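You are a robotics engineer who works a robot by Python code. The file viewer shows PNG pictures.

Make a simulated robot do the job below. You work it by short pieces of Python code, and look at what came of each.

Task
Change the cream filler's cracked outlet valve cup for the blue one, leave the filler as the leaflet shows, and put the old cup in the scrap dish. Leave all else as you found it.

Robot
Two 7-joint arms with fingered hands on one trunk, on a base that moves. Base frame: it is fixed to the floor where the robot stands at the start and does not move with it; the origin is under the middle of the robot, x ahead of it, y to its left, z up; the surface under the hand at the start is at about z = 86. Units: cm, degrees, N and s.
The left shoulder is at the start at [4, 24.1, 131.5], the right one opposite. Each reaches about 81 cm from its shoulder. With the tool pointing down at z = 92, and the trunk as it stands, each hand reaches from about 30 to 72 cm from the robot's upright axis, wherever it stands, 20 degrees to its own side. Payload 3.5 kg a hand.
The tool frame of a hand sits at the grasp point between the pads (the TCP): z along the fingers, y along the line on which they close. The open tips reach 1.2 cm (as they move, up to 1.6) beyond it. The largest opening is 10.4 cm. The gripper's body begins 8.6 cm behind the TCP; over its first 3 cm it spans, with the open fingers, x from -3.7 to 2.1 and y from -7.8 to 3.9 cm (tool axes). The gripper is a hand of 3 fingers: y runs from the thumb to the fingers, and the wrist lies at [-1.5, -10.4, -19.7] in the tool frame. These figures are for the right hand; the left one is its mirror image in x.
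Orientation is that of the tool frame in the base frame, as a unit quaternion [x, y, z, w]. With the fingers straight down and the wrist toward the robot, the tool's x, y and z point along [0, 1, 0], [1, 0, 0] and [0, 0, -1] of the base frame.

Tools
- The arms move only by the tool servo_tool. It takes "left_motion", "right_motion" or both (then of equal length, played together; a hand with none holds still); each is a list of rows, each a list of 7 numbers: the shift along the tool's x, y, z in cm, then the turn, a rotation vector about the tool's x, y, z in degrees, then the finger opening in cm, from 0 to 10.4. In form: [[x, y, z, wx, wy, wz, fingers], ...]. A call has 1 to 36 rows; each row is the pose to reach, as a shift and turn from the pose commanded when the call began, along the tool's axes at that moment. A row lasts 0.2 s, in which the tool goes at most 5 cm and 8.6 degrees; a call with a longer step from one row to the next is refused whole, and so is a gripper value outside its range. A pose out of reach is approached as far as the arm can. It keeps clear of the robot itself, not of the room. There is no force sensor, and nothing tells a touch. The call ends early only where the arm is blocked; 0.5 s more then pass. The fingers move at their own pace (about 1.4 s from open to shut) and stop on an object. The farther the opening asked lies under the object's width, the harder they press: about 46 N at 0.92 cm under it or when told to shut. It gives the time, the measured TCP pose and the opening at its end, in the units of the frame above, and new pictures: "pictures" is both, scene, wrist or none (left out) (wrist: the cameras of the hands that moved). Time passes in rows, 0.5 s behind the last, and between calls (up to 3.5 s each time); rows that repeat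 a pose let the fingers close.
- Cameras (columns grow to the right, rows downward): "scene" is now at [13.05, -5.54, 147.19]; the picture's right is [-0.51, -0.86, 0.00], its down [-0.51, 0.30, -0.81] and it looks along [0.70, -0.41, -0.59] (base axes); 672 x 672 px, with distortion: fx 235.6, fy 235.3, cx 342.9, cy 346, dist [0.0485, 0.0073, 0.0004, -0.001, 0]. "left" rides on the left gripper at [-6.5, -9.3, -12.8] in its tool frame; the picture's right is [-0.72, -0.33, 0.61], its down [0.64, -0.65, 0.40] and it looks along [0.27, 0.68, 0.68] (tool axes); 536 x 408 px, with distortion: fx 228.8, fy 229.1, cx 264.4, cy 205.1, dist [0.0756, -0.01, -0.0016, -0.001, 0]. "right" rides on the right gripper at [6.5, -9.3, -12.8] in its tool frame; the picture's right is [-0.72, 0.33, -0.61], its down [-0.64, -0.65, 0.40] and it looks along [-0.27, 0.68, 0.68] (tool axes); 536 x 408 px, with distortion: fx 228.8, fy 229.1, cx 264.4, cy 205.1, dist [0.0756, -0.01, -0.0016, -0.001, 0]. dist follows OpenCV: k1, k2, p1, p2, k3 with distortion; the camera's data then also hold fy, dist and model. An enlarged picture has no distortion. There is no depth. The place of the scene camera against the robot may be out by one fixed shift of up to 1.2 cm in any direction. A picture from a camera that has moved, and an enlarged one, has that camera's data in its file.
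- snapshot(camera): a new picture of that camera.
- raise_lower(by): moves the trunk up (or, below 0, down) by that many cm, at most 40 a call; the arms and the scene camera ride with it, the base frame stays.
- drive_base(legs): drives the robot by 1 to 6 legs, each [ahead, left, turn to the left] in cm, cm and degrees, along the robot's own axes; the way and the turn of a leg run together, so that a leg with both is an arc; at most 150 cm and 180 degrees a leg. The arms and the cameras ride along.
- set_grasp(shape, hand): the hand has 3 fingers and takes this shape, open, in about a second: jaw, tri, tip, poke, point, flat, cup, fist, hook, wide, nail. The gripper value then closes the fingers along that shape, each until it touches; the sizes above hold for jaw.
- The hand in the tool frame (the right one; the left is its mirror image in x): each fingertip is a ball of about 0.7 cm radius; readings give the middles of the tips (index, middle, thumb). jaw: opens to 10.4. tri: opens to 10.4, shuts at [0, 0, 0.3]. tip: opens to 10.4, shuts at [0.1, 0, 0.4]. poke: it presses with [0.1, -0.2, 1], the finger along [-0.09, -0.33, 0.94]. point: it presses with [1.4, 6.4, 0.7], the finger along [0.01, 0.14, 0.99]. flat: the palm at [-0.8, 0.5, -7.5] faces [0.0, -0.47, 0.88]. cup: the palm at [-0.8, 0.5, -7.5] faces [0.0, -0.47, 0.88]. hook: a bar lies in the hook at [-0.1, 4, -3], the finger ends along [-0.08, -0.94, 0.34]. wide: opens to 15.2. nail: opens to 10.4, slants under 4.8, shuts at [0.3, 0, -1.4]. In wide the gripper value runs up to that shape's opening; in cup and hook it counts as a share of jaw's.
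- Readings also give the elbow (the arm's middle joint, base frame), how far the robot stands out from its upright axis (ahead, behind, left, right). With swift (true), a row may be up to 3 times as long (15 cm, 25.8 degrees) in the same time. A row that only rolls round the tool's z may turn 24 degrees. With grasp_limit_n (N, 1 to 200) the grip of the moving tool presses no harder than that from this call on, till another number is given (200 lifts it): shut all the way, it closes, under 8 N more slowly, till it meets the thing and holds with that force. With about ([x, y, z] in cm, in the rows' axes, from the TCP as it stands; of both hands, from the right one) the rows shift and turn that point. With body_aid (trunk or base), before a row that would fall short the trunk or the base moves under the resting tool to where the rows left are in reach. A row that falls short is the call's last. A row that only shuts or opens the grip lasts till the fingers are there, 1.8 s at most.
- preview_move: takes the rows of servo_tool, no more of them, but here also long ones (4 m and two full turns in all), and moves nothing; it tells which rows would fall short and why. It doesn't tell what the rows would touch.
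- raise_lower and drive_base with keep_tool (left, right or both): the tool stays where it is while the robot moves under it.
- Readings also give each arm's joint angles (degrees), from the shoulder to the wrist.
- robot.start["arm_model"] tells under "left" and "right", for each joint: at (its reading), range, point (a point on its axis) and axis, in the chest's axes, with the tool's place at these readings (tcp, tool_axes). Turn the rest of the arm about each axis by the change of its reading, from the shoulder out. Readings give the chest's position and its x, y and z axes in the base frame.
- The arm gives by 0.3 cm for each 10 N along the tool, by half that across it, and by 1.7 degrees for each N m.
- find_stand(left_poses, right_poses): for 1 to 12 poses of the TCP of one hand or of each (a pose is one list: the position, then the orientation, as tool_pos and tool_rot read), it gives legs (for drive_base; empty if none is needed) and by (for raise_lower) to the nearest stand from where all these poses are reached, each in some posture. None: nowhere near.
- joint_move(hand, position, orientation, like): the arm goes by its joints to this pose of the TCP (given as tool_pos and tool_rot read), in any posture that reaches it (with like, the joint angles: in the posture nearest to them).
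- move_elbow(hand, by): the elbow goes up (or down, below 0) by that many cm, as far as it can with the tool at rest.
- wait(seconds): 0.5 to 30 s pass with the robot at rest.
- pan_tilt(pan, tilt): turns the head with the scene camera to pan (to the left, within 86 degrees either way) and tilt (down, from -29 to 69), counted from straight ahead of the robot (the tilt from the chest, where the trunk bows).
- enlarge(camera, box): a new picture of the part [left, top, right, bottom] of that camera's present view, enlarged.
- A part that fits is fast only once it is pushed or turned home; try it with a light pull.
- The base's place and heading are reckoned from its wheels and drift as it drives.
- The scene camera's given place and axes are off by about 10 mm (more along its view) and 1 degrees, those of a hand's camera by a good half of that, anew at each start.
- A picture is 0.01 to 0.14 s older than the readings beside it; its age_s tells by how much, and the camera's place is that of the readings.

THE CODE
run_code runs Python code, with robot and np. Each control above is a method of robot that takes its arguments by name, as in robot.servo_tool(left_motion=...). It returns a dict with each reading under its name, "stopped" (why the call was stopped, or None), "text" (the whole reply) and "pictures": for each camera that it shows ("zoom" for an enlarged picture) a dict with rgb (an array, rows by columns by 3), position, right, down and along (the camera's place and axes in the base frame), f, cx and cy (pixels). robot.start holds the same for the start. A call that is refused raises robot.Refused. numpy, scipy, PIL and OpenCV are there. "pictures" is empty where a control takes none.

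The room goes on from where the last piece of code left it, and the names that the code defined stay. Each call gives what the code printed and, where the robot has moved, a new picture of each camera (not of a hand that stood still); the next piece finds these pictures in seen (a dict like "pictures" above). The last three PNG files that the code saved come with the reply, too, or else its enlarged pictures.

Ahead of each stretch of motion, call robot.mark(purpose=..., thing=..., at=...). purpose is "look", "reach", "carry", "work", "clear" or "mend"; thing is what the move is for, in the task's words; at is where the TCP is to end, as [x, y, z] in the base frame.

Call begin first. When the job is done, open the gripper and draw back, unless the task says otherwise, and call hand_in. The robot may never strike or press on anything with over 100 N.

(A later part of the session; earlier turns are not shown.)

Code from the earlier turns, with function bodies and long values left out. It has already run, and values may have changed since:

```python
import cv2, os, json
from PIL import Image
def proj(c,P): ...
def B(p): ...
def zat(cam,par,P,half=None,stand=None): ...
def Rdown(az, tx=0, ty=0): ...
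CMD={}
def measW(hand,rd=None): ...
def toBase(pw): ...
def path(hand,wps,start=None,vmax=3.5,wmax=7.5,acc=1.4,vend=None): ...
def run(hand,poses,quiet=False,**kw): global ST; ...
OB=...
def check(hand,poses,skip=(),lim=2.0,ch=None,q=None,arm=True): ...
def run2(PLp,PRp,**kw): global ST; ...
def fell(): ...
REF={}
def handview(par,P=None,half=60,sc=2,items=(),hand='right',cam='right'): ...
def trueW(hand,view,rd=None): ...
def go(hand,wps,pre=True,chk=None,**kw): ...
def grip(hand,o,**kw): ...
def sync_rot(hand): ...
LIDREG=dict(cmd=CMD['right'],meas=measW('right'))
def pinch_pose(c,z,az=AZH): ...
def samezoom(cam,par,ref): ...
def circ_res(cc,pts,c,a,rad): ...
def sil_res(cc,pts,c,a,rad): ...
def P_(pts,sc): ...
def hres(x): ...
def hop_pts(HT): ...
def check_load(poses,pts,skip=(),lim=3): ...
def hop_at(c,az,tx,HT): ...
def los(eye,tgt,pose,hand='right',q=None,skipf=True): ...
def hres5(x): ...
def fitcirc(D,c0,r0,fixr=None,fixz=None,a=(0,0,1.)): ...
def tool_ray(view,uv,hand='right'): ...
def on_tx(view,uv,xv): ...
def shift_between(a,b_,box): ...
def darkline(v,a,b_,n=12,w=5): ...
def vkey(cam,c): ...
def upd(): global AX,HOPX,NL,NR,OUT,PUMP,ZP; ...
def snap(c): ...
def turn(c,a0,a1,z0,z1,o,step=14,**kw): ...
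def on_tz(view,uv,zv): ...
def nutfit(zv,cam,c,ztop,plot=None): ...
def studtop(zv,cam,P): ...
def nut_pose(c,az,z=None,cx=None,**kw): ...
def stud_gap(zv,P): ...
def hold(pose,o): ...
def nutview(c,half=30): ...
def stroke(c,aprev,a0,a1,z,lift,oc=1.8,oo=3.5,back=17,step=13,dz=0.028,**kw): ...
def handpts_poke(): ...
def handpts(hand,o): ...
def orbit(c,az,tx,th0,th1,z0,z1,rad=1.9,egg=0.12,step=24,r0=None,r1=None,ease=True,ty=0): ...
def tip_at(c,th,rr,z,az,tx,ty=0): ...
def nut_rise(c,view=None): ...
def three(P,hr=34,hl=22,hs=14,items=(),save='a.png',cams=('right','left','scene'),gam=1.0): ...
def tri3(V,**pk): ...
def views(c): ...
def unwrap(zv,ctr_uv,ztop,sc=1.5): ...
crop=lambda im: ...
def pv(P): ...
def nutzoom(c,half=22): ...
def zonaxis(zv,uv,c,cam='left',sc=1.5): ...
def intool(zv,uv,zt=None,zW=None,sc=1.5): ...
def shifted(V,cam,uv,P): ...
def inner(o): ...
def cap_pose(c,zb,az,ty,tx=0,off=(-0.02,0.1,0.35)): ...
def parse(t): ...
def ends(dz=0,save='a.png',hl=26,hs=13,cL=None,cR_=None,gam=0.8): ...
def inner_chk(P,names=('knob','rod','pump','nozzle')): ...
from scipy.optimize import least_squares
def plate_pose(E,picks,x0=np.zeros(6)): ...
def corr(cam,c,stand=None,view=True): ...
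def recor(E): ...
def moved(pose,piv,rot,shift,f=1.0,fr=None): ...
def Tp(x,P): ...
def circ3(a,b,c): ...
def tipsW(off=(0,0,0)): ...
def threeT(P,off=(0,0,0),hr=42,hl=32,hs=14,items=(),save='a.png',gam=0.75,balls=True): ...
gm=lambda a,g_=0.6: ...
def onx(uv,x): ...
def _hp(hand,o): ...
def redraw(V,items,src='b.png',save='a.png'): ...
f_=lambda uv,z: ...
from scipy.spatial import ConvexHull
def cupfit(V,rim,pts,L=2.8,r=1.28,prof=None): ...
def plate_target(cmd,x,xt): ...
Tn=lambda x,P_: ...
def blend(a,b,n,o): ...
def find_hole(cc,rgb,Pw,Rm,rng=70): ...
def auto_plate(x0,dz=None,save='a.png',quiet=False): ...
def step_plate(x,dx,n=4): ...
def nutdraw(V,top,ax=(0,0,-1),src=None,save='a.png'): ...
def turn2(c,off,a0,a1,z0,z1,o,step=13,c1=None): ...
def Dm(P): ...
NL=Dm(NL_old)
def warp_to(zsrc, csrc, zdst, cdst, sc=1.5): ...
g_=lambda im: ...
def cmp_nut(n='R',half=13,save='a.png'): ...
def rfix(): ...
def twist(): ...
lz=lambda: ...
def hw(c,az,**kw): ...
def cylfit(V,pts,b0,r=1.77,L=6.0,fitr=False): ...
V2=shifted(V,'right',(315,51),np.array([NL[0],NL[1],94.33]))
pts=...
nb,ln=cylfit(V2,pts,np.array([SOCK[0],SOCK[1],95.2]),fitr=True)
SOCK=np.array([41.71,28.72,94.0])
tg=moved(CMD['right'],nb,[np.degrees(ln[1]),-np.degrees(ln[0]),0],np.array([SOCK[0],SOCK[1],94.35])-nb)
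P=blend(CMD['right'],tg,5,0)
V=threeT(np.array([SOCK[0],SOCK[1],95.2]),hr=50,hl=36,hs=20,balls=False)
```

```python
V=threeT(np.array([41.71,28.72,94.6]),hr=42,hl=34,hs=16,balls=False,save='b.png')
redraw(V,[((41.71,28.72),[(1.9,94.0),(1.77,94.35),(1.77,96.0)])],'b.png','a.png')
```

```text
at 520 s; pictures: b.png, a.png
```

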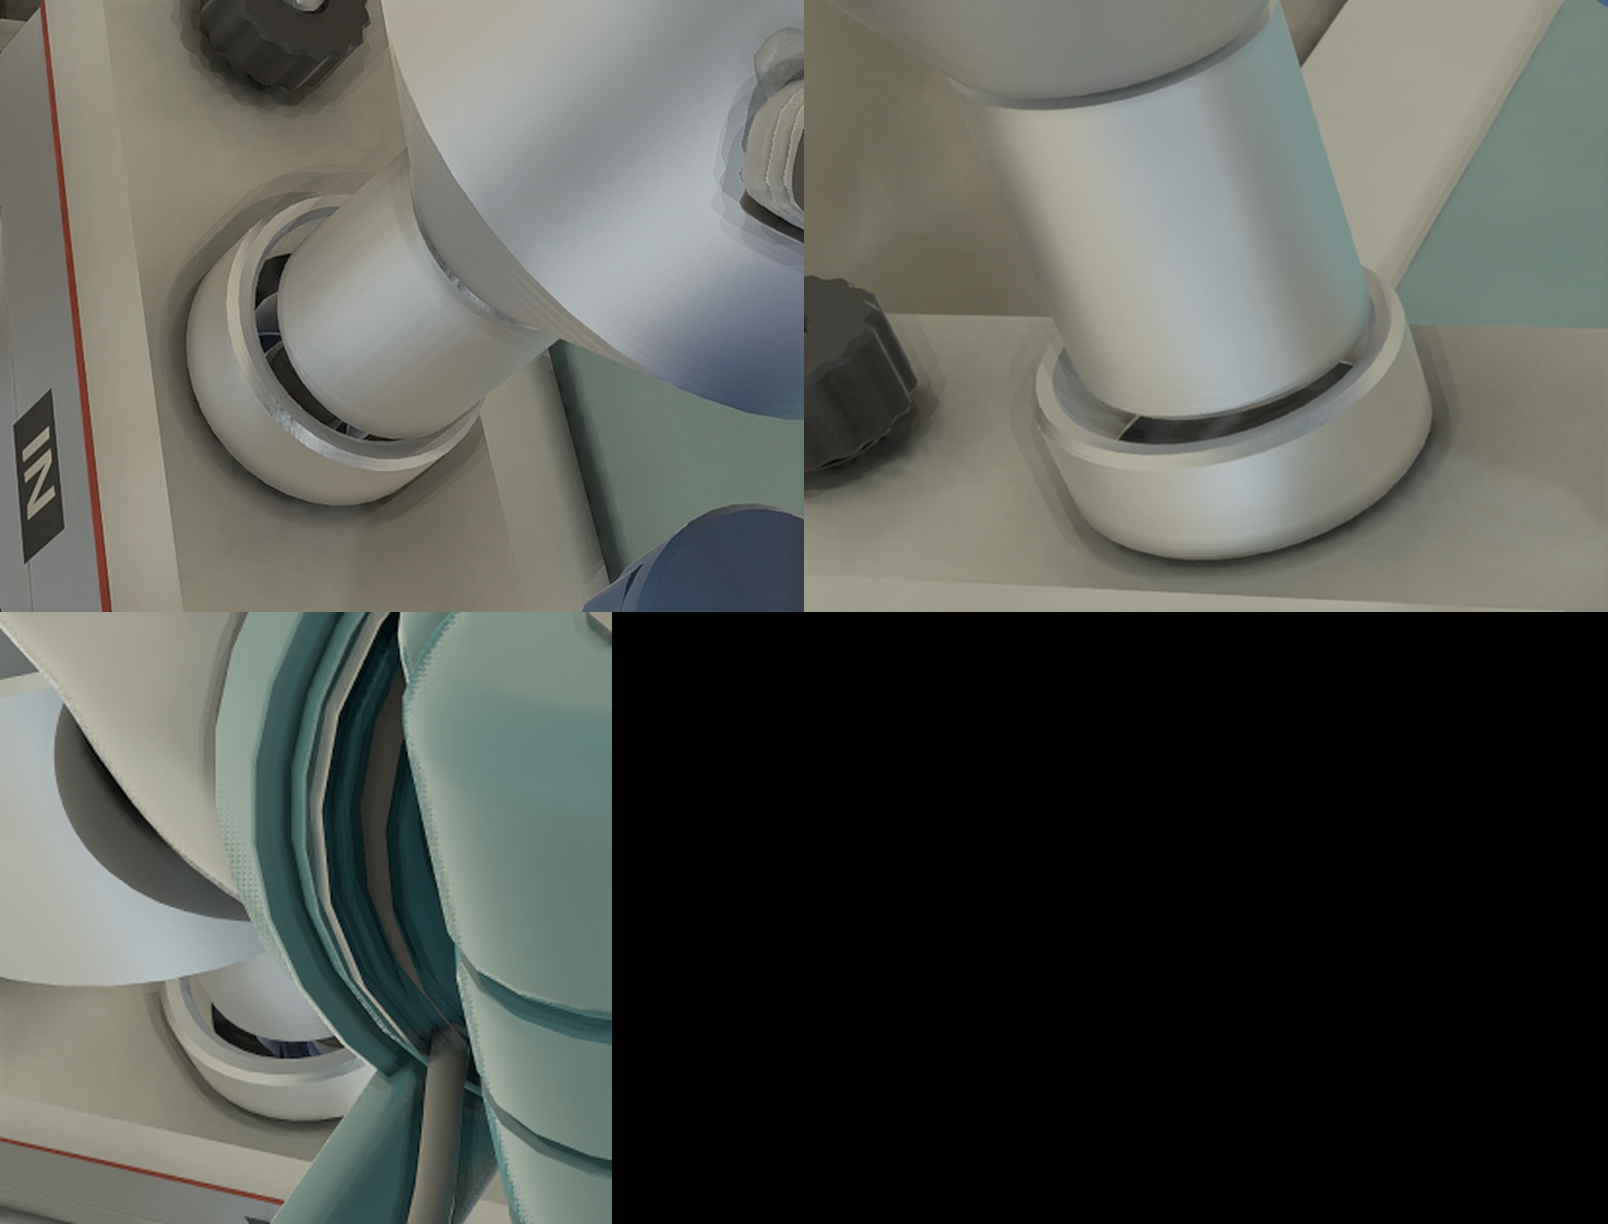

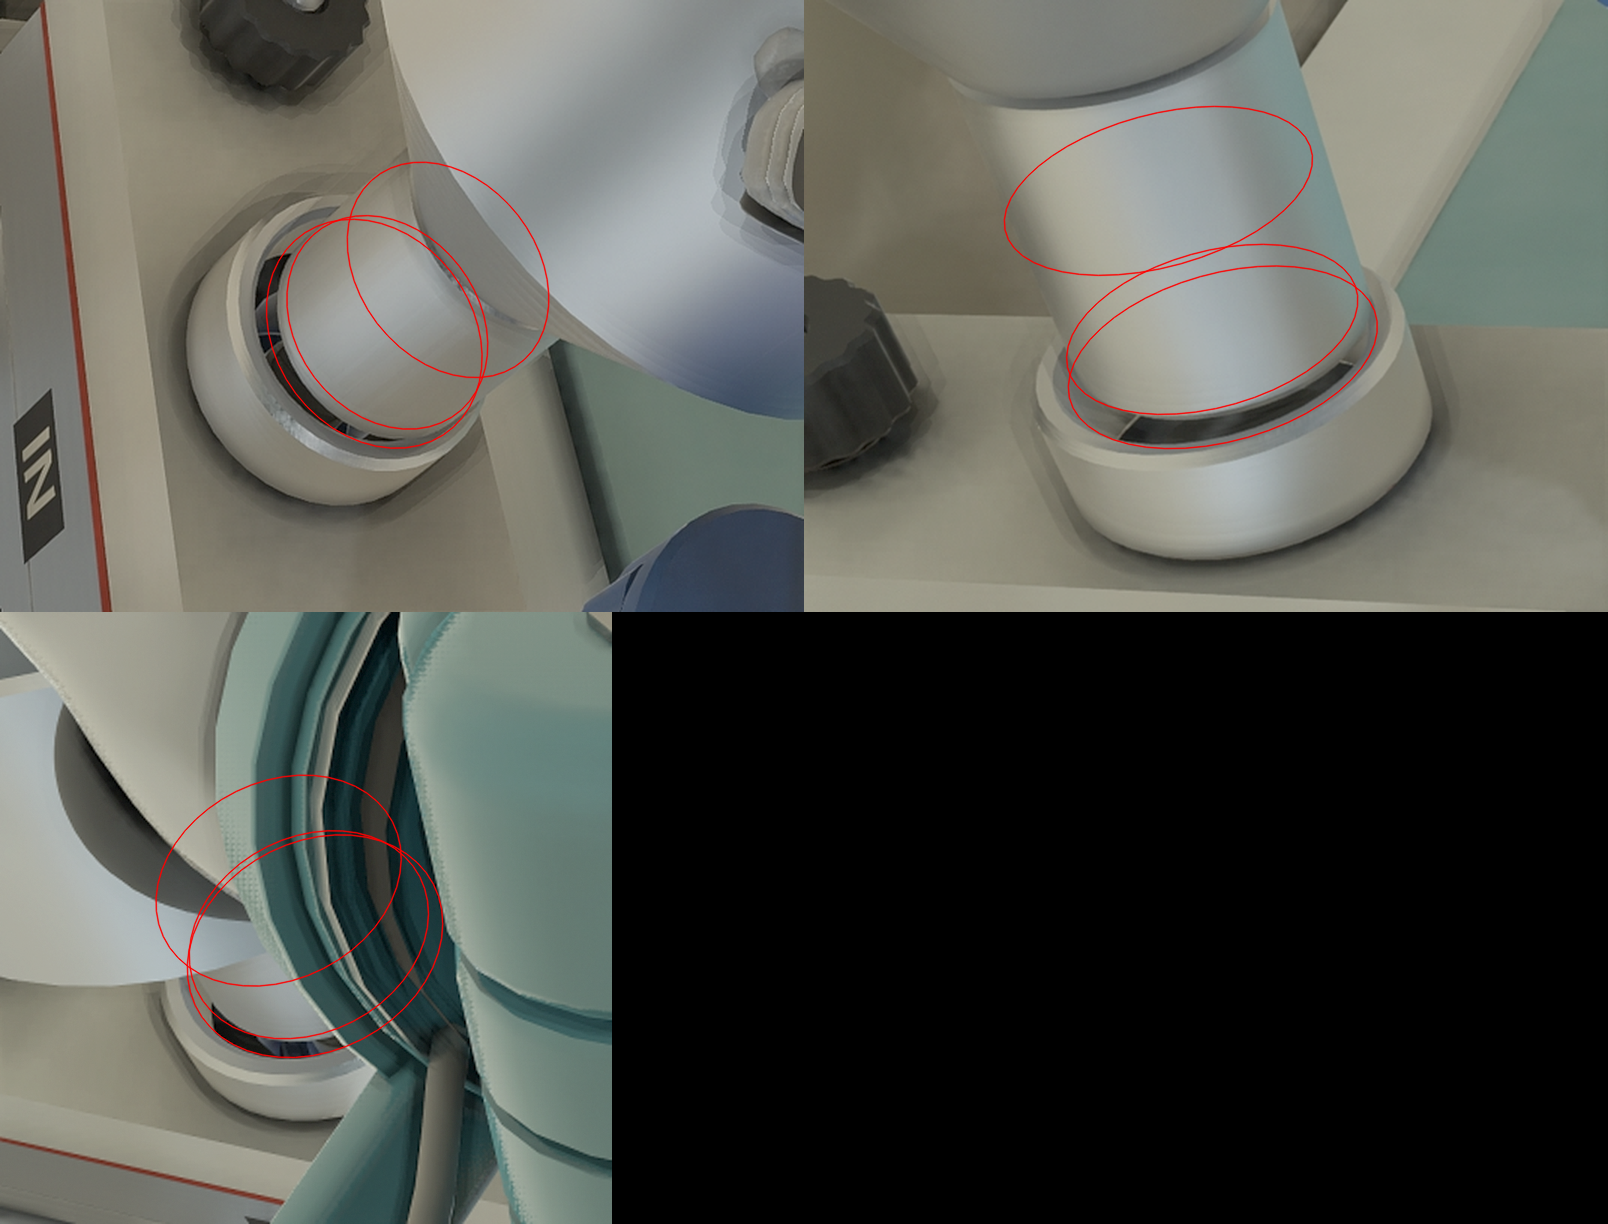

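```python
pts={'left':[(1299,70),(1330,170),(1360,265),(1366,325),(1340,357),(1300,382),(1240,407),(1180,417),(1130,411),(1095,393),(1060,335),(1035,270),(1000,190)],
     'scene':[(203,980),(213,1003),(235,1023),(265,1037),(300,1042),(330,1039)]}
cylfit(V,pts,np.array([41.71,28.72,94.35]))
cylfit(V,pts,np.array([41.71,28.72,94.35]),fitr=True)
```

```text
bottom [41.71 28.54 94.29] lean deg [1.04 1.15] dr 0.0 res [ 0.4 -0.6 -1.3 -0.4 -0.3 -1.3 -0.1  0.6 -0.1 -0.   3.1  0.3 -0.6 -3.3  0.6 -1.3 -0.8  0.9  2.4  0. ]
bottom [41.7  28.54 94.3 ] lean deg [1.04 1.03] dr -0.006505571464630946 res [ 0.7 -0.2 -0.8 -0.2 -0.3 -1.4 -0.1  0.6  0.   0.1  3.4  0.6 -0.2 -3.2  0.7 -1.3 -0.8  0.8  2.3 -0. ]
at 520 s; pictures: none, as the robot has not moved
```

```python
c0=CMD['right']; piv=np.array([41.71,28.54,94.29])
rot=np.array([1.0,-1.0,0])*0.8   # lean (+x,+y) removed: +rot about x tips top to -y; -rot about y tips top to -x
A=moved(c0,piv,rot,[0,0.16,-0.1]); Bp=(A[0]+np.array([0,0,-0.9]),A[1])
robot.mark(purpose='carry',thing='hopper',at=toBase(Bp[0]+np.array([0,0,-0.6])))
P=blend(c0,A,2,0)+blend(A,Bp,4,0)
run('right',P)
V=threeT(np.array([41.71,28.72,94.6]),hr=42,hl=34,hs=16,balls=False,save='b.png')
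```

```text
>> ["right joints allow a turn about the tool's z of: [40.0, -70.0]"]
right t=521.5 tcp [ 38.34  24.94 104.73] az 231.8 err [-0.12  0.07 -0.16] rot [-0.39 -0.13  0.05] open 0.01 elbow [ 46. -12. 116.] q [61.0, 16.0, -87.0, 123.0, 4.0, -86.0, 76.0] stopped None
at 522 s; pictures: scene, right, b.png
```

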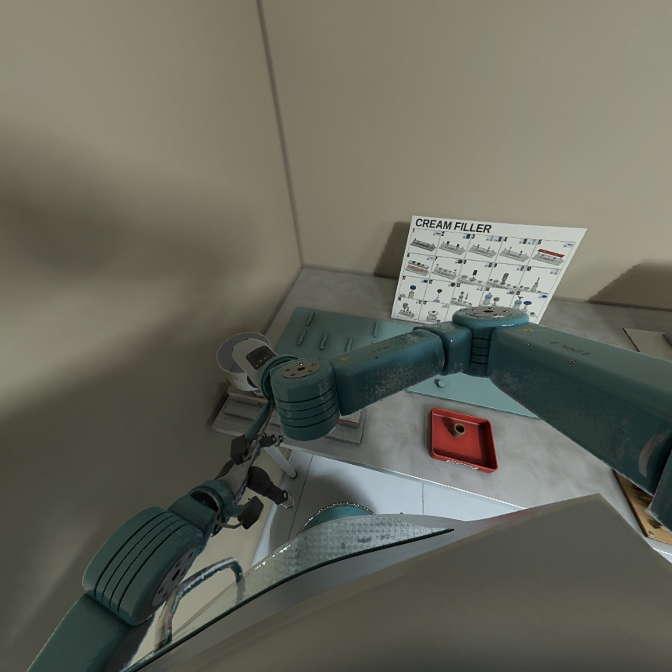

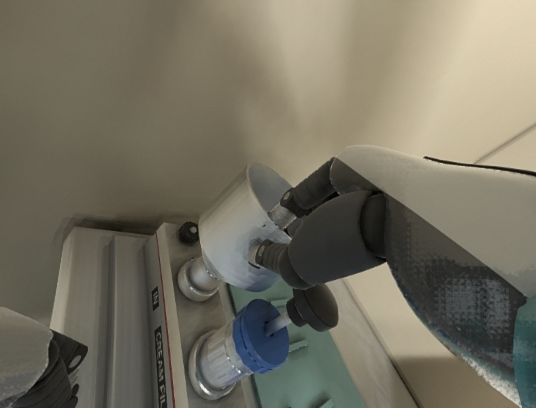

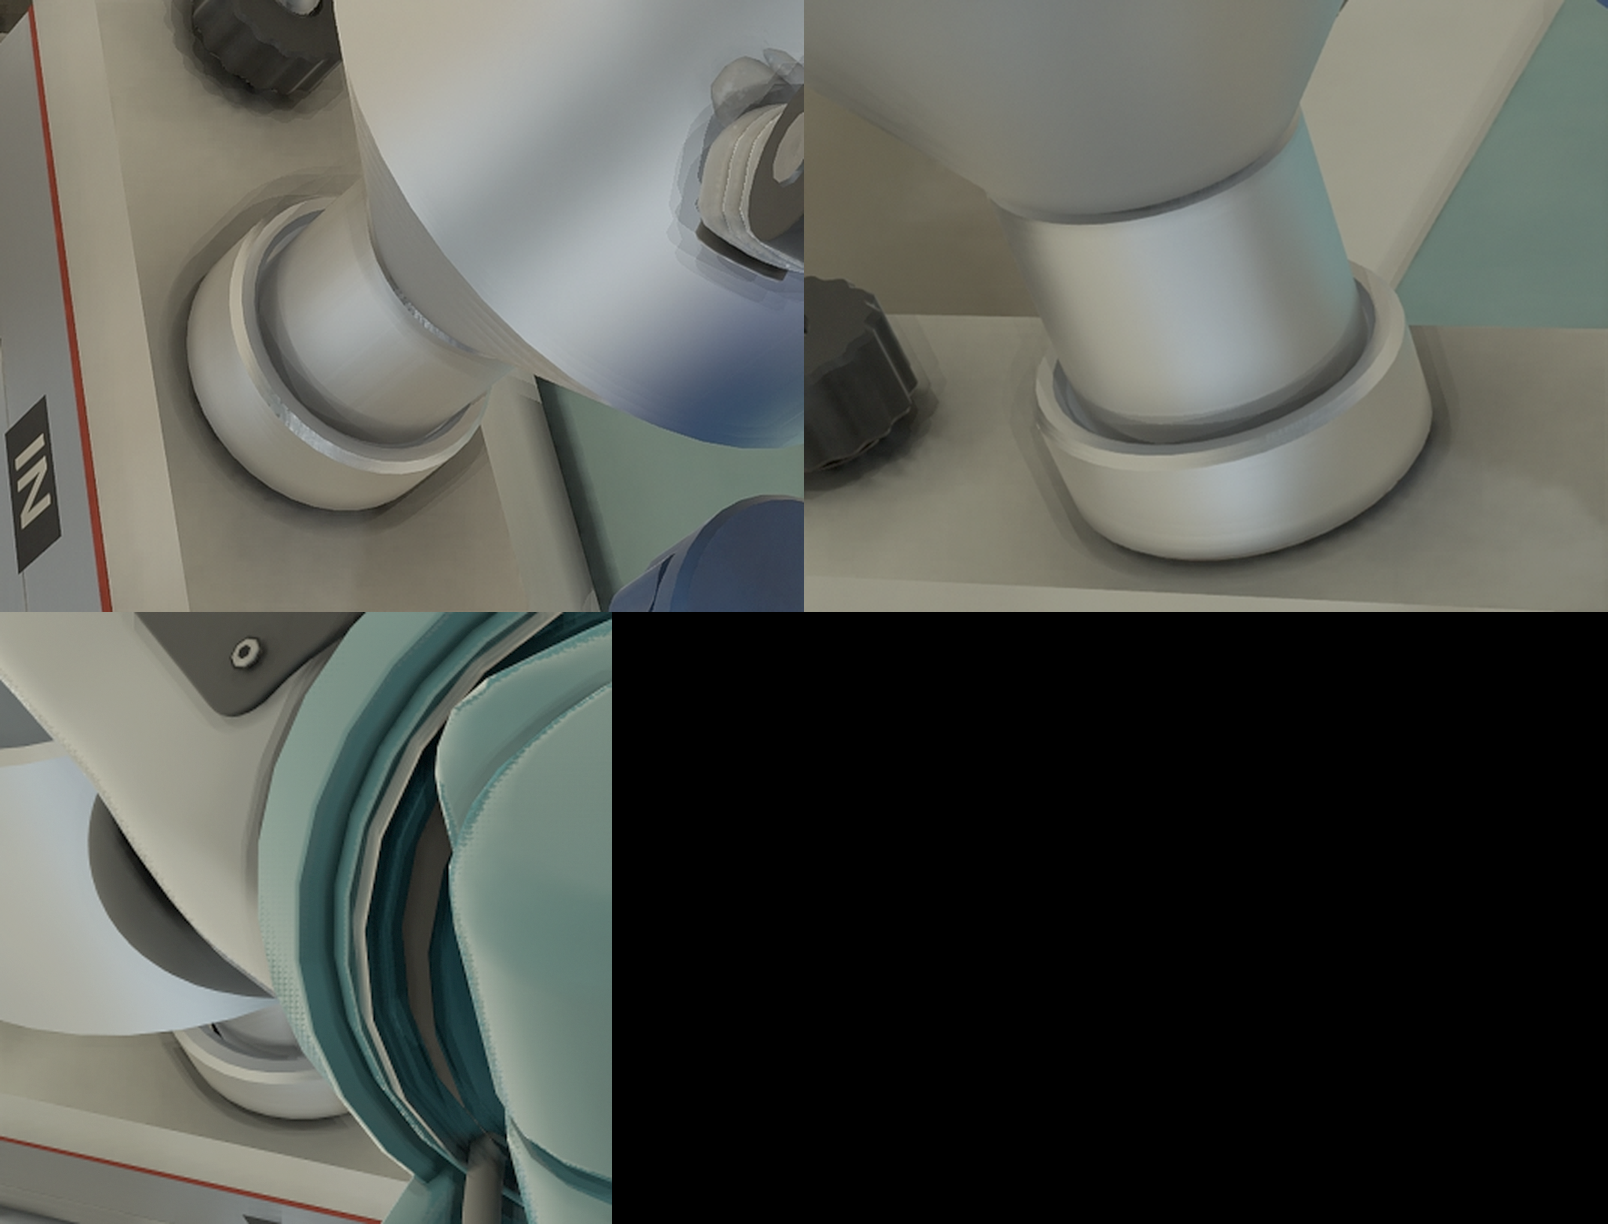

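```python
SOCK=np.array([41.71,28.72])
oldc=np.array([42.13,28.48])
print(Dm(np.r_[oldc,94]))
def cmp_neck(save='a.png'):
    zz=zat('left',snap('left'),B(np.r_[SOCK,94.6]),half=34)
    a=warp_to(REF['neck'],oldc,zz,SOCK); b=cv2.resize(zz['rgb'],(804,612),interpolation=cv2.INTER_CUBIC)
    Image.fromarray(np.vstack([np.hstack([g_(a),g_(b)]),np.hstack([g_((a//2+b//2)),g_(a)*0])])).save(save)
cmp_neck()
```

```text
[41.75 28.73 94.  ]
at 522 s; pictures: a.png
```

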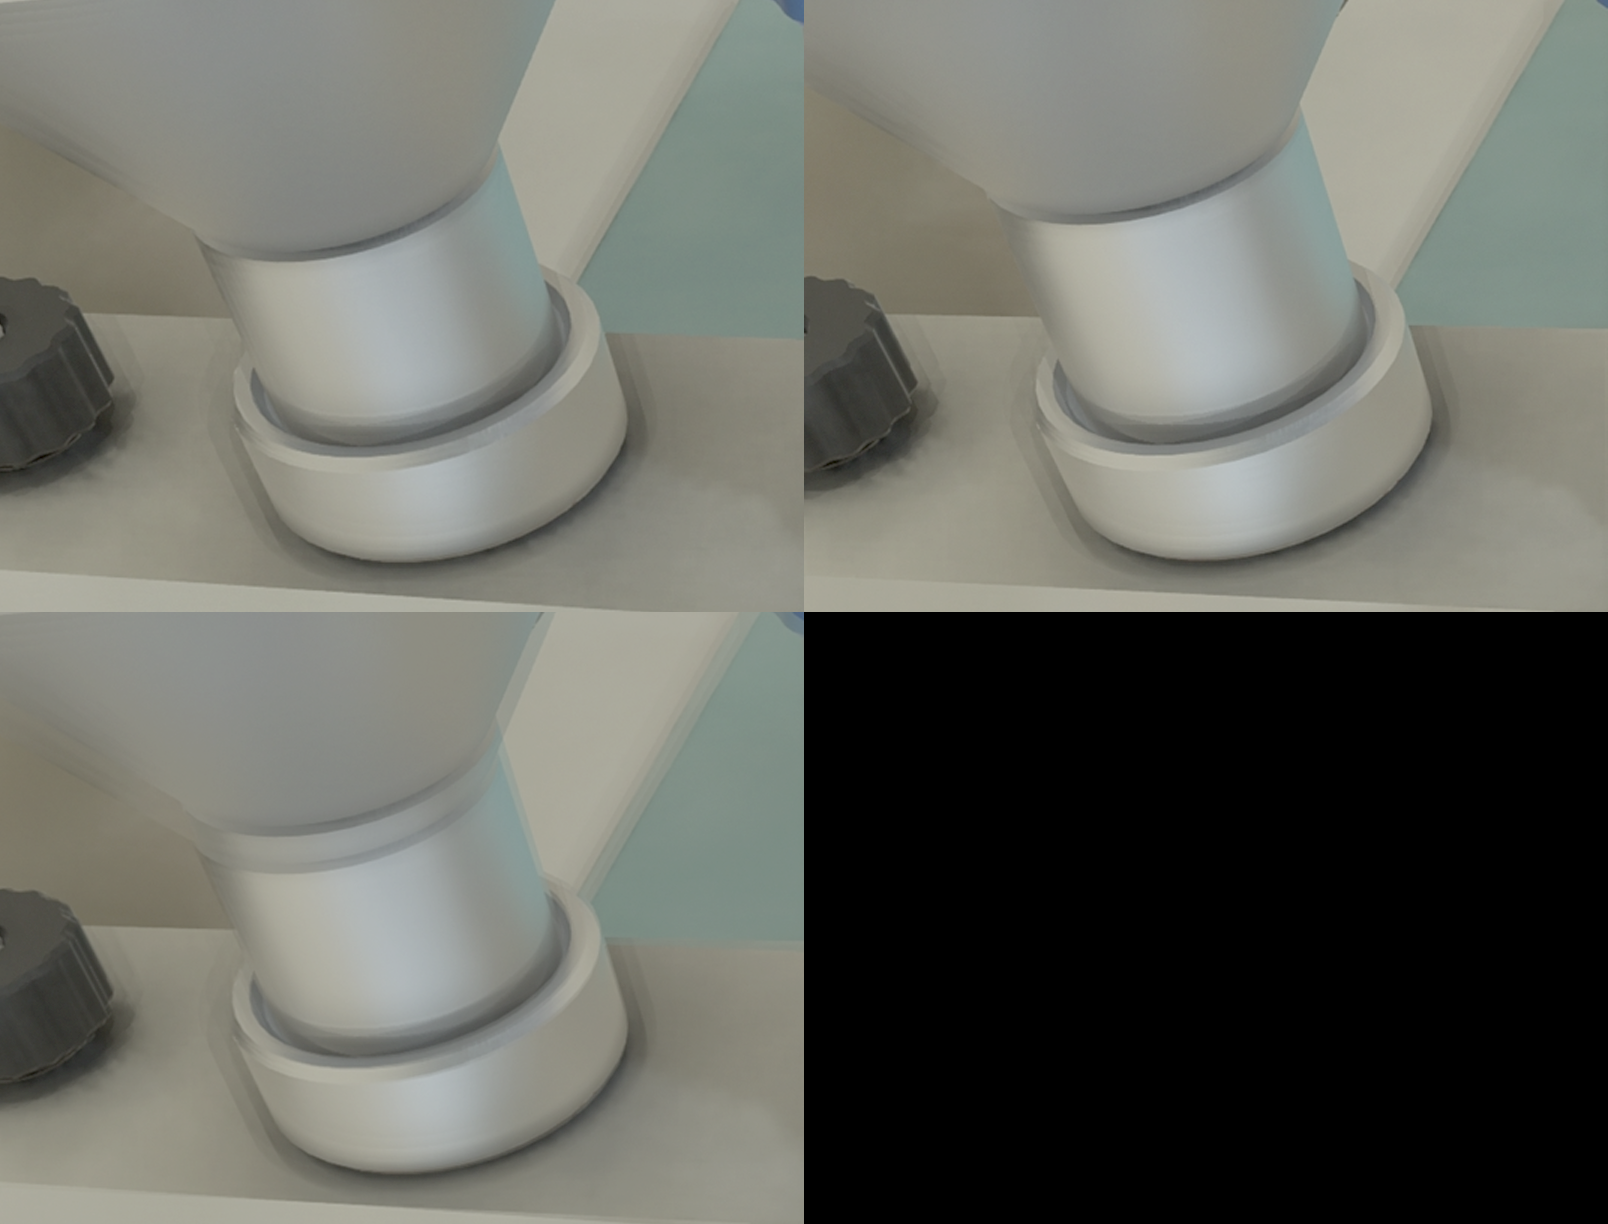

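```python
c0=CMD['right']; Bp=(c0[0]+np.array([0,0,-0.65]),c0[1])
robot.mark(purpose='carry',thing='hopper',at=toBase(Bp[0]))
run('right',blend(c0,Bp,3,0))
cmp_neck()
```

```text
>> ["right joints allow a turn about the tool's z of: [40.0, -80.0]"]
right t=522.4 tcp [ 38.21  25.   104.41] az 231.8 err [-0.25  0.14  0.17] rot [-0.06 -0.19  0.17] open 0.01 elbow [ 45. -12. 115.] q [60.0, 16.0, -88.0, 122.0, 3.0, -86.0, 76.0] stopped None
at 522 s; pictures: scene, right, a.png
```

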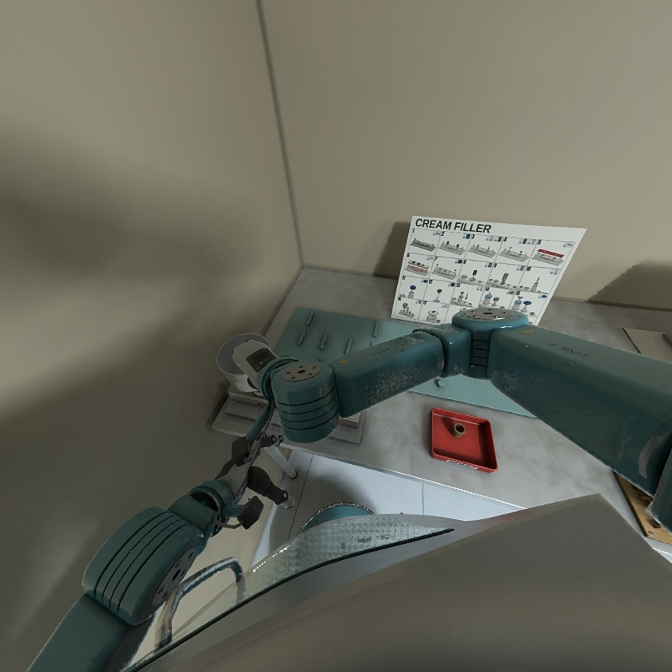

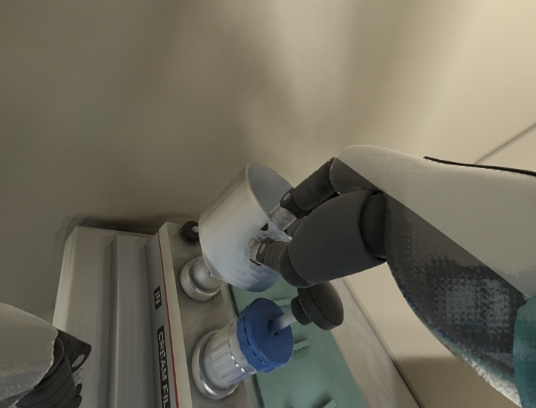

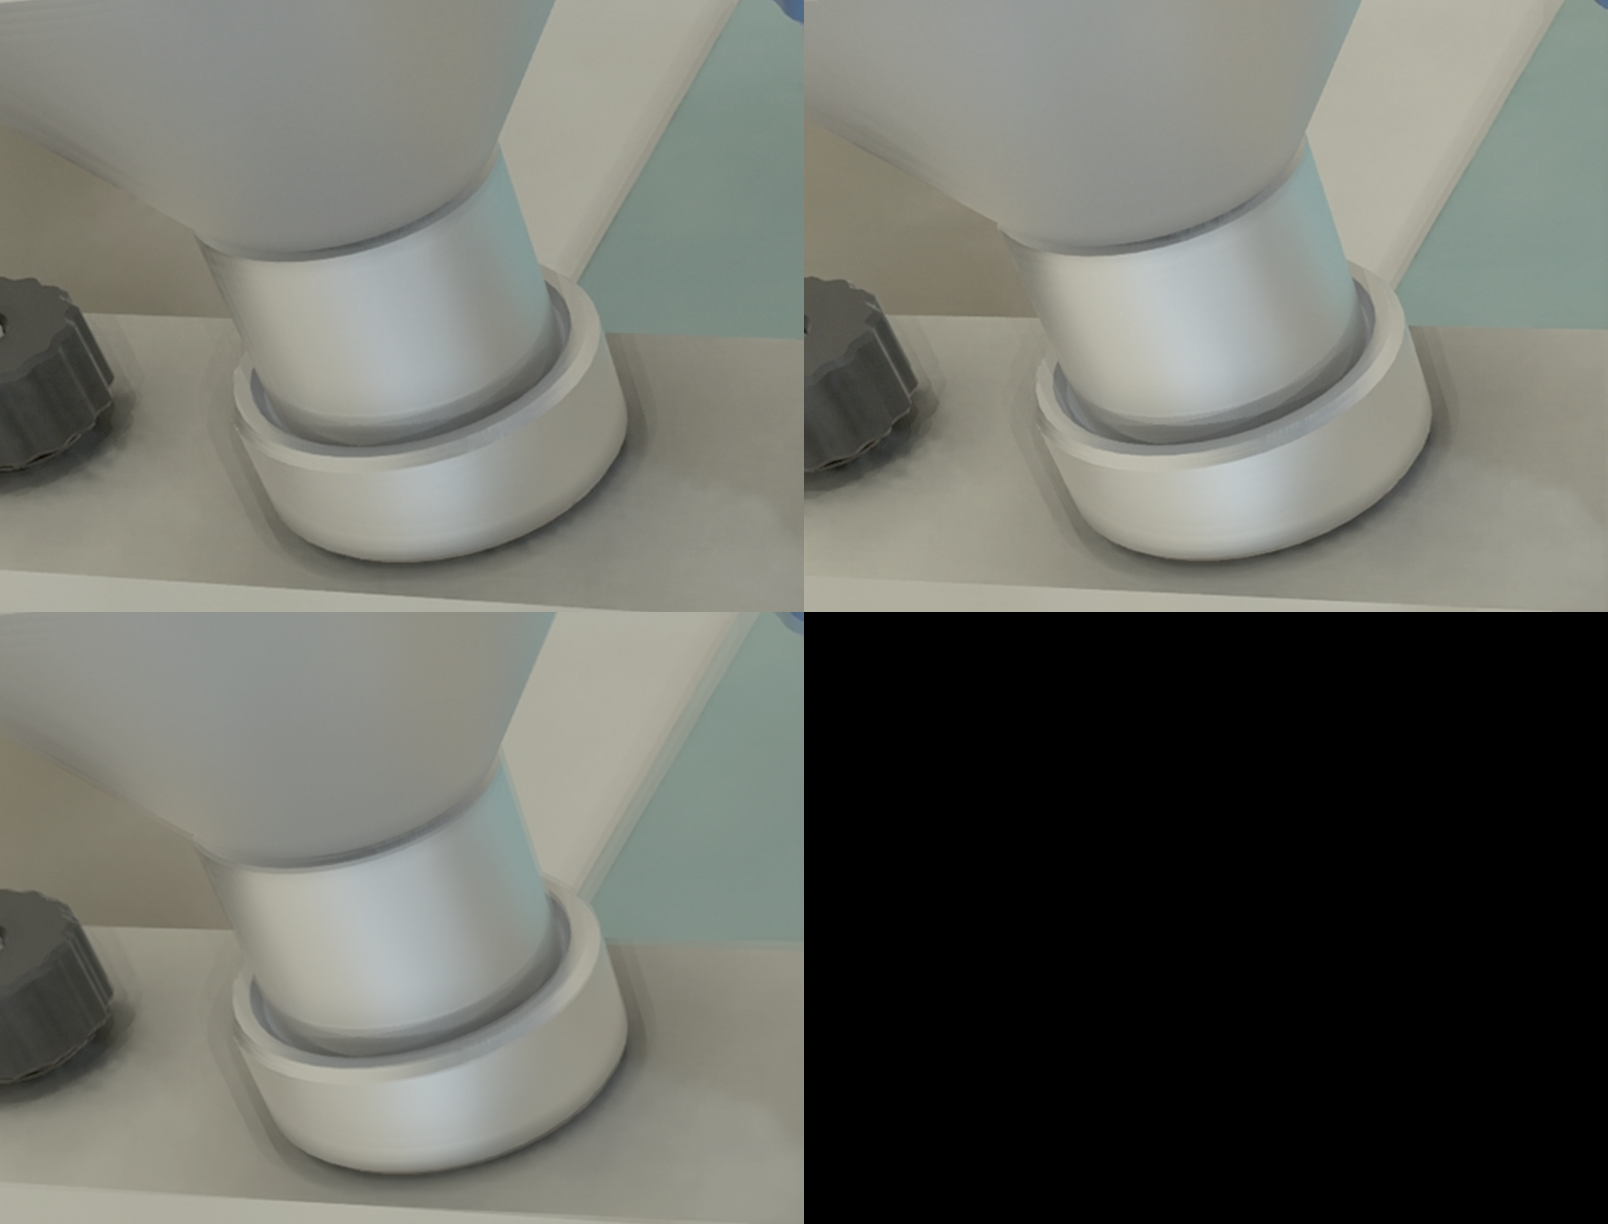

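```python
c0=CMD['right']
robot.mark(purpose='clear',thing='hopper',at=toBase(c0[0]+np.array([0,0,6])))
run('right',hold(c0,3.0))
cmp_neck()
print(LIDREG.keys(), LIDREG['meas'])
print({k:v for k,v in OB.items()})
```

```text
>> ["right joints allow a turn about the tool's z of: [40.0, -80.0]"]
right t=523.9 tcp [ 38.45  24.82 104.21] az 231.8 err [-0.01 -0.04 -0.03] rot [-0.06 -0.19  0.17] open 2.96 elbow [ 46. -12. 115.] q [60.0, 16.0, -88.0, 122.0, 3.0, -86.0, 76.0] stopped None
dict_keys(['cmd', 'meas']) (array([ 66.61, -11.7 ,  89.77]), array([[-0.71,  0.71,  0.  ],
       [ 0.71,  0.71, -0.  ],
       [-0.  ,  0.  , -1.  ]]))
{'neck': ('c', np.float64(41.76588625937447), np.float64(28.76977244449671), 2.35, 92, 93.9), 'knob': ('c', np.float64(41.455517081390795), np.float64(20.698425481647988), 1.9, 104.7, 106.2), 'pump': ('c', np.float64(41.455517081390795), np.float64(20.698425481647988), 2.5, 98.8, 100.35), 'nozzle': ('c', np.float64(41.39937666586893), np.float64(13.72019535017713), 0.5, 96, 101.15), 'disc': ('c', np.float64(41.39937666586893), np.float64(13.72019535017713), 2.85, 95.6, 96.3), 'nutR': ('c', np.float64(41.334505181186884), np.float64(6.547699850668251), 1.35, 92, 94.35), 'nutL': ('c', np.float64(41.81998132230548), np.float64(34.92188376697507), 1.35, 92, 94.35), 'body': ('b', 38.3, 45.3, 4.8, 36.8, 86, 92.72), 'foot': ('b', 35.5, 48.5, 3.5, 38, 86, 87.2), 'table': ('b', 32.4, 101, -150, 39.8, 82, 86.2), 'mat': ('b', 50.7, 77, -41, 33.3, 86, 86.9), 'wall': ('b', -100, 120, 40.5, 60, 0, 250), 'leaflet': ('b', 77.5, 92, -42, 1.5, 86, 100), 'dish': ('b', 36, 47.1, -24.9, -11.7, 86, 88.4), 'buns': ('b', 33, 62, -90, -41.5, 86, 93), 'lid': ('c', np.float64(66.5), np.float64(-11.5), 5.3, 86, 87.9), 'lidknob': ('c', np.float64(66.5), np.float64(-11.5),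 1.3, 86, 90.1), 'ringH': ('c', np.float64(69.55), np.float64(-34.95), 2.3, 86, 88.9), 'union': ('c', np.float64(41.50160257470455), np.float64(13.775357641520394), 2.0, 92, 95.6), 'lefthand': ('c', 27, 19, 5, 86, 101), 'leftcam': ('c', 18.5, 14.5, 3, 104, 112), 'leftwrist': ('c', 14, 23, 6, 100, 117), 'barrel': ('c', np.float64(41.455517081390795), np.float64(20.698425481647988), 2.05, 92, 98.8), 'rod': ('c', np.float64(41.455517081390795), np.float64(20.698425481647988), 0.8, 100, 105), 'leaflet2': ('b', 81, 92, -42, 1.5, 100, 118), 'railF': ('b', 68, 74.3, 4.1, 5.0, 86, 87.8)}
at 524 s; pictures: scene, right, a.png
```

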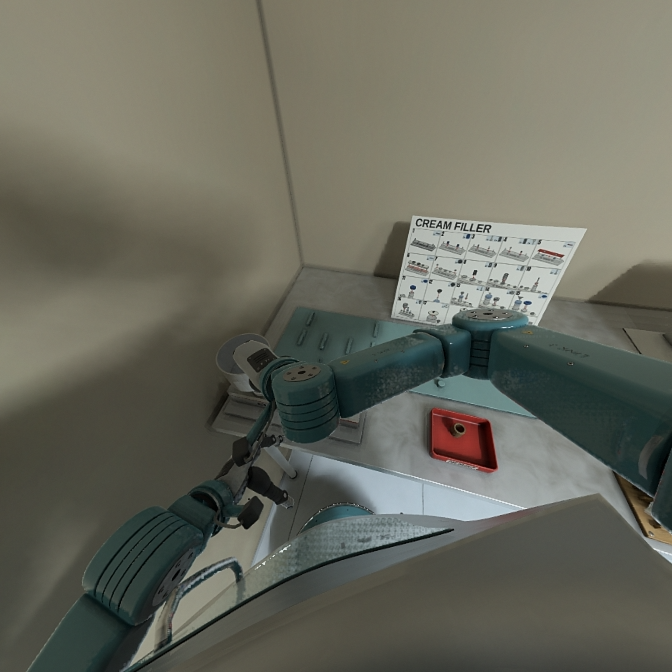

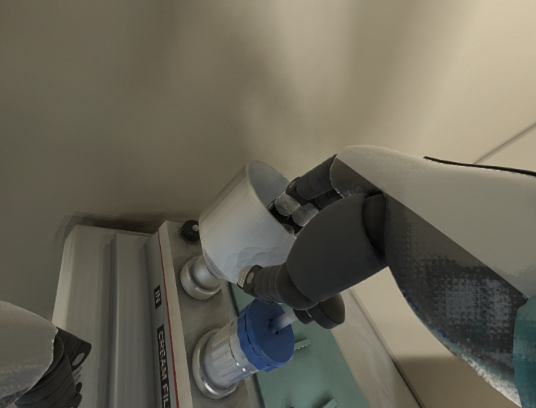

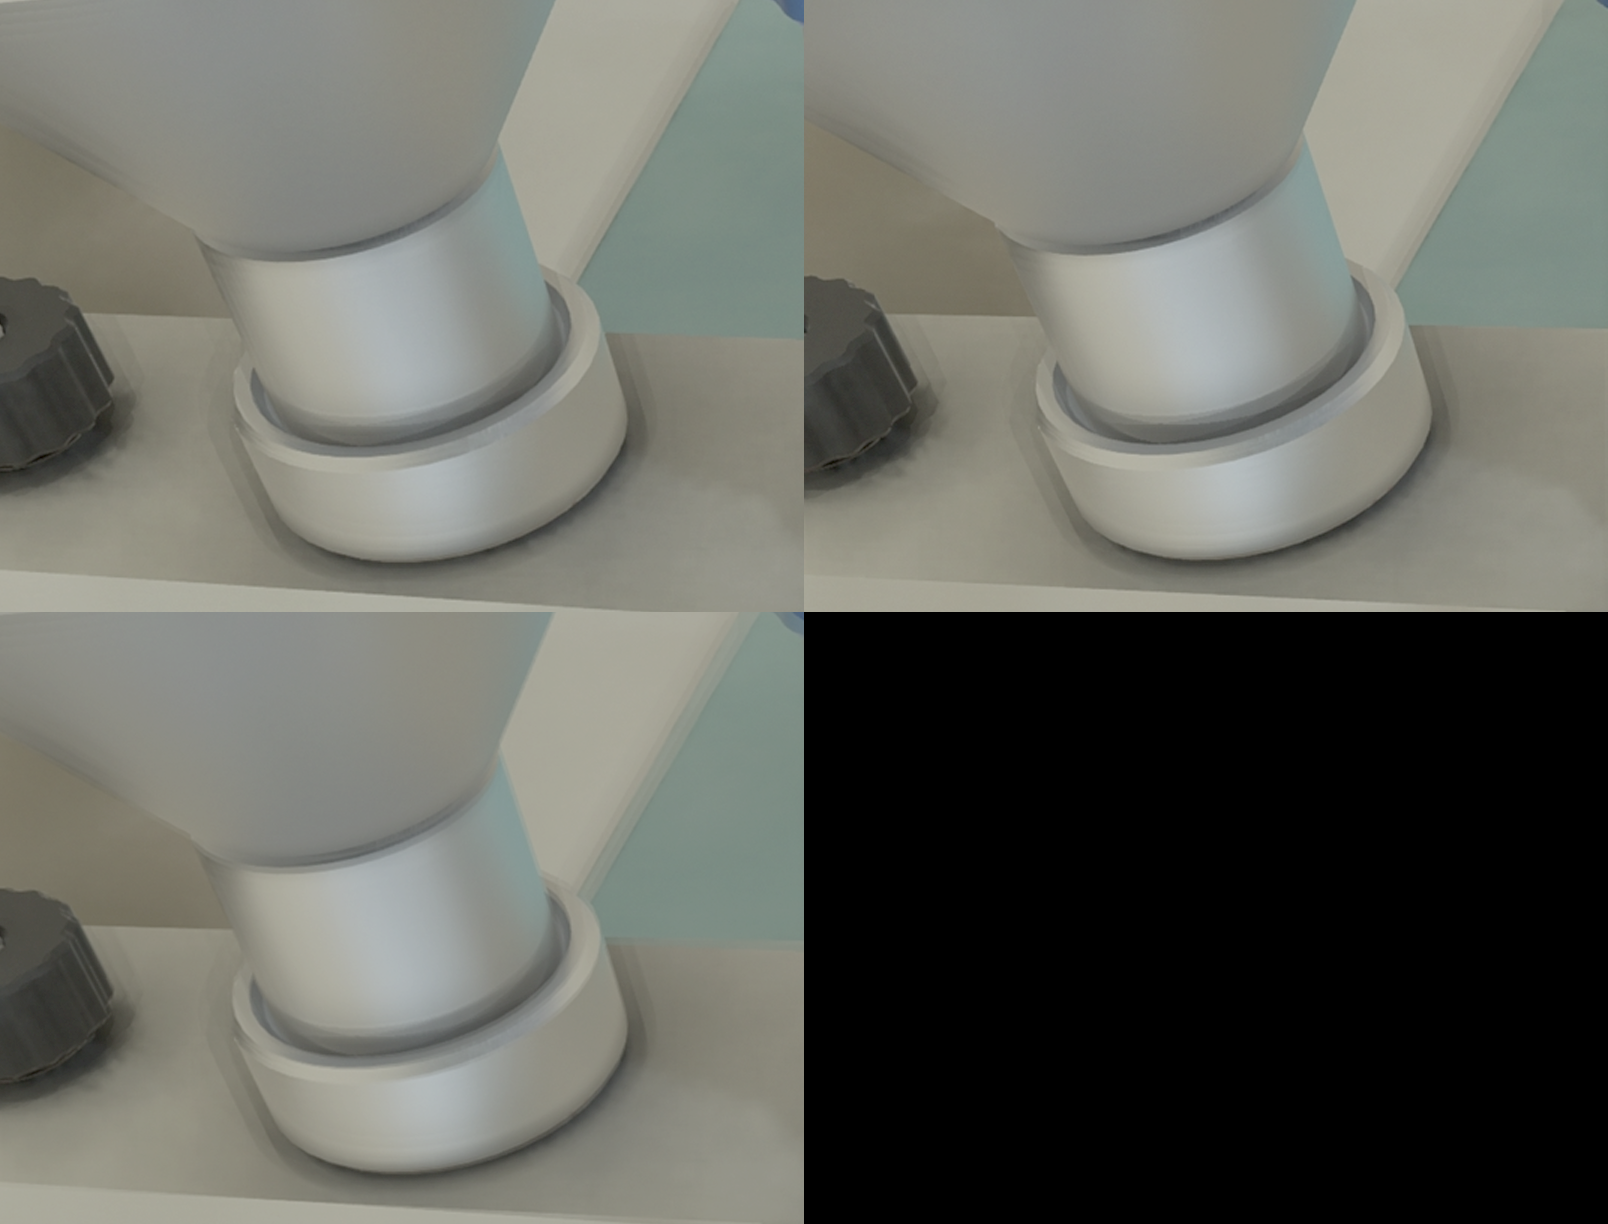

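```python
OB['hopper']=('c',41.71,28.72,5.0,99,106.8)
c0=CMD['right']
LG=np.array([66.6,-11.68,89.75])
wps=[dict(p=c0[0]+[0,0,6.5],b=2.0,v=2.0),dict(p=(52,17,112),R=Rdown(225),o=4.2,b=5),dict(p=(64,-8,101),b=5),dict(p=LG+[0,0,3.2])]
P=path('right',wps)
check('right',P,skip=('hopper',)); 
i0=[i for i,p in enumerate(P) if p[0][2]>108.3][0]
check('right',P[i0:],lim=3)
pv(P)
print([np.round(p[0],1).tolist() for p in P[:10]])
```

```text
21 rows; clearances {} ik err 0.02 end q [47.0, 71.0, -68.0, 95.0, 65.0, -33.0, 12.0]
19 rows; clearances {'knob': (2.72, 'thumb', 0), 'hopper': (1.52, 'thumb', 0), 'lidknob': (2.21, 'fing', 18)} ik err 0.02 end q [47.0, 71.0, -68.0, 95.0, 65.0, -33.0, 12.0]
every row is in reach
right fingertips at the last pose, as now bent (base frame): [[72.7, -48.5, 92.6], [73.3, -50.0, 92.6], [68.7, -50.6, 92.7]]
[[38.5, 24.9, 105.0], [38.5, 24.9, 106.9], [38.5, 24.9, 108.8], [39.1, 24.5, 110.5], [41.7, 23.0, 111.0], [44.6, 21.3, 111.3], [47.6, 19.6, 111.6], [50.3, 17.6, 111.6], [52.6, 15.2, 111.1], [54.2, 12.4, 110.0]]
at 524 s; pictures: scene
```

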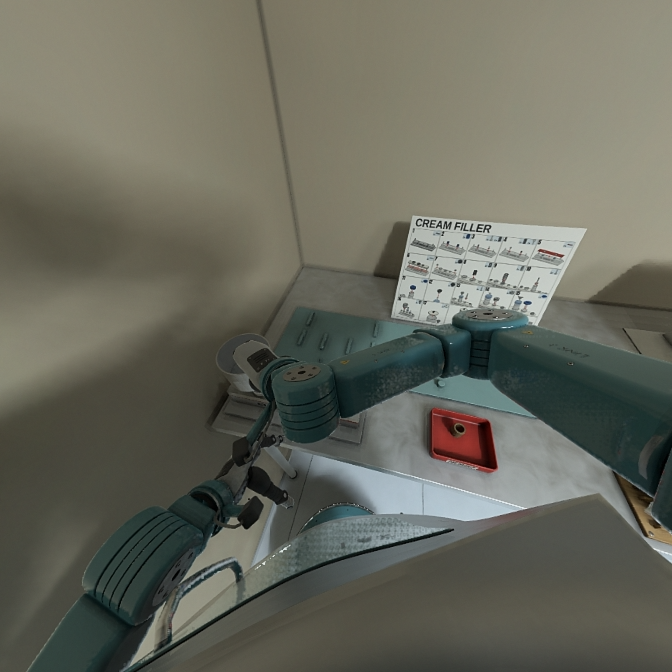

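```python
wps=[dict(p=c0[0]+[0,0,6.5],b=2.0,v=2.0),dict(p=(54,17,111),R=Rdown(225),o=4.2,b=5),dict(p=(65,-8,100),b=5),dict(p=LG+[0,0,3.2])]
P=path('right',wps); check('right',P[2:],lim=3); pv(P)
robot.mark(purpose='reach',thing='lid',at=toBase(LG))
run('right',P)
V=threeT(np.array([66.5,-11.5,89.5]),hr=60,hl=22,hs=22,balls=True)
```

```text
19 rows; clearances {'knob': (2.72, 'thumb', 0), 'hopper': (1.52, 'thumb', 0), 'lidknob': (2.21, 'fing', 18)} ik err 0.02 end q [48.0, 71.0, -69.0, 95.0, 65.0, -33.0, 13.0]
every row is in reach
right fingertips at the last pose, as now bent (base frame): [[72.7, -48.5, 92.6], [73.3, -50.0, 92.6], [68.7, -50.6, 92.7]]
>> ["right joints allow a turn about the tool's z of: [190.0, 0.0]"]
right t=528.4 tcp [ 66.5  -11.7   93.02] az 225.1 err [-0.1  -0.02  0.07] rot [ 0.11 -0.02  0.12] open 4.06 elbow [ 42. -39. 123.] q [46.0, 71.0, -68.0, 95.0, 65.0, -33.0, 13.0] stopped None
at 528 s; pictures: scene, right, a.png
```

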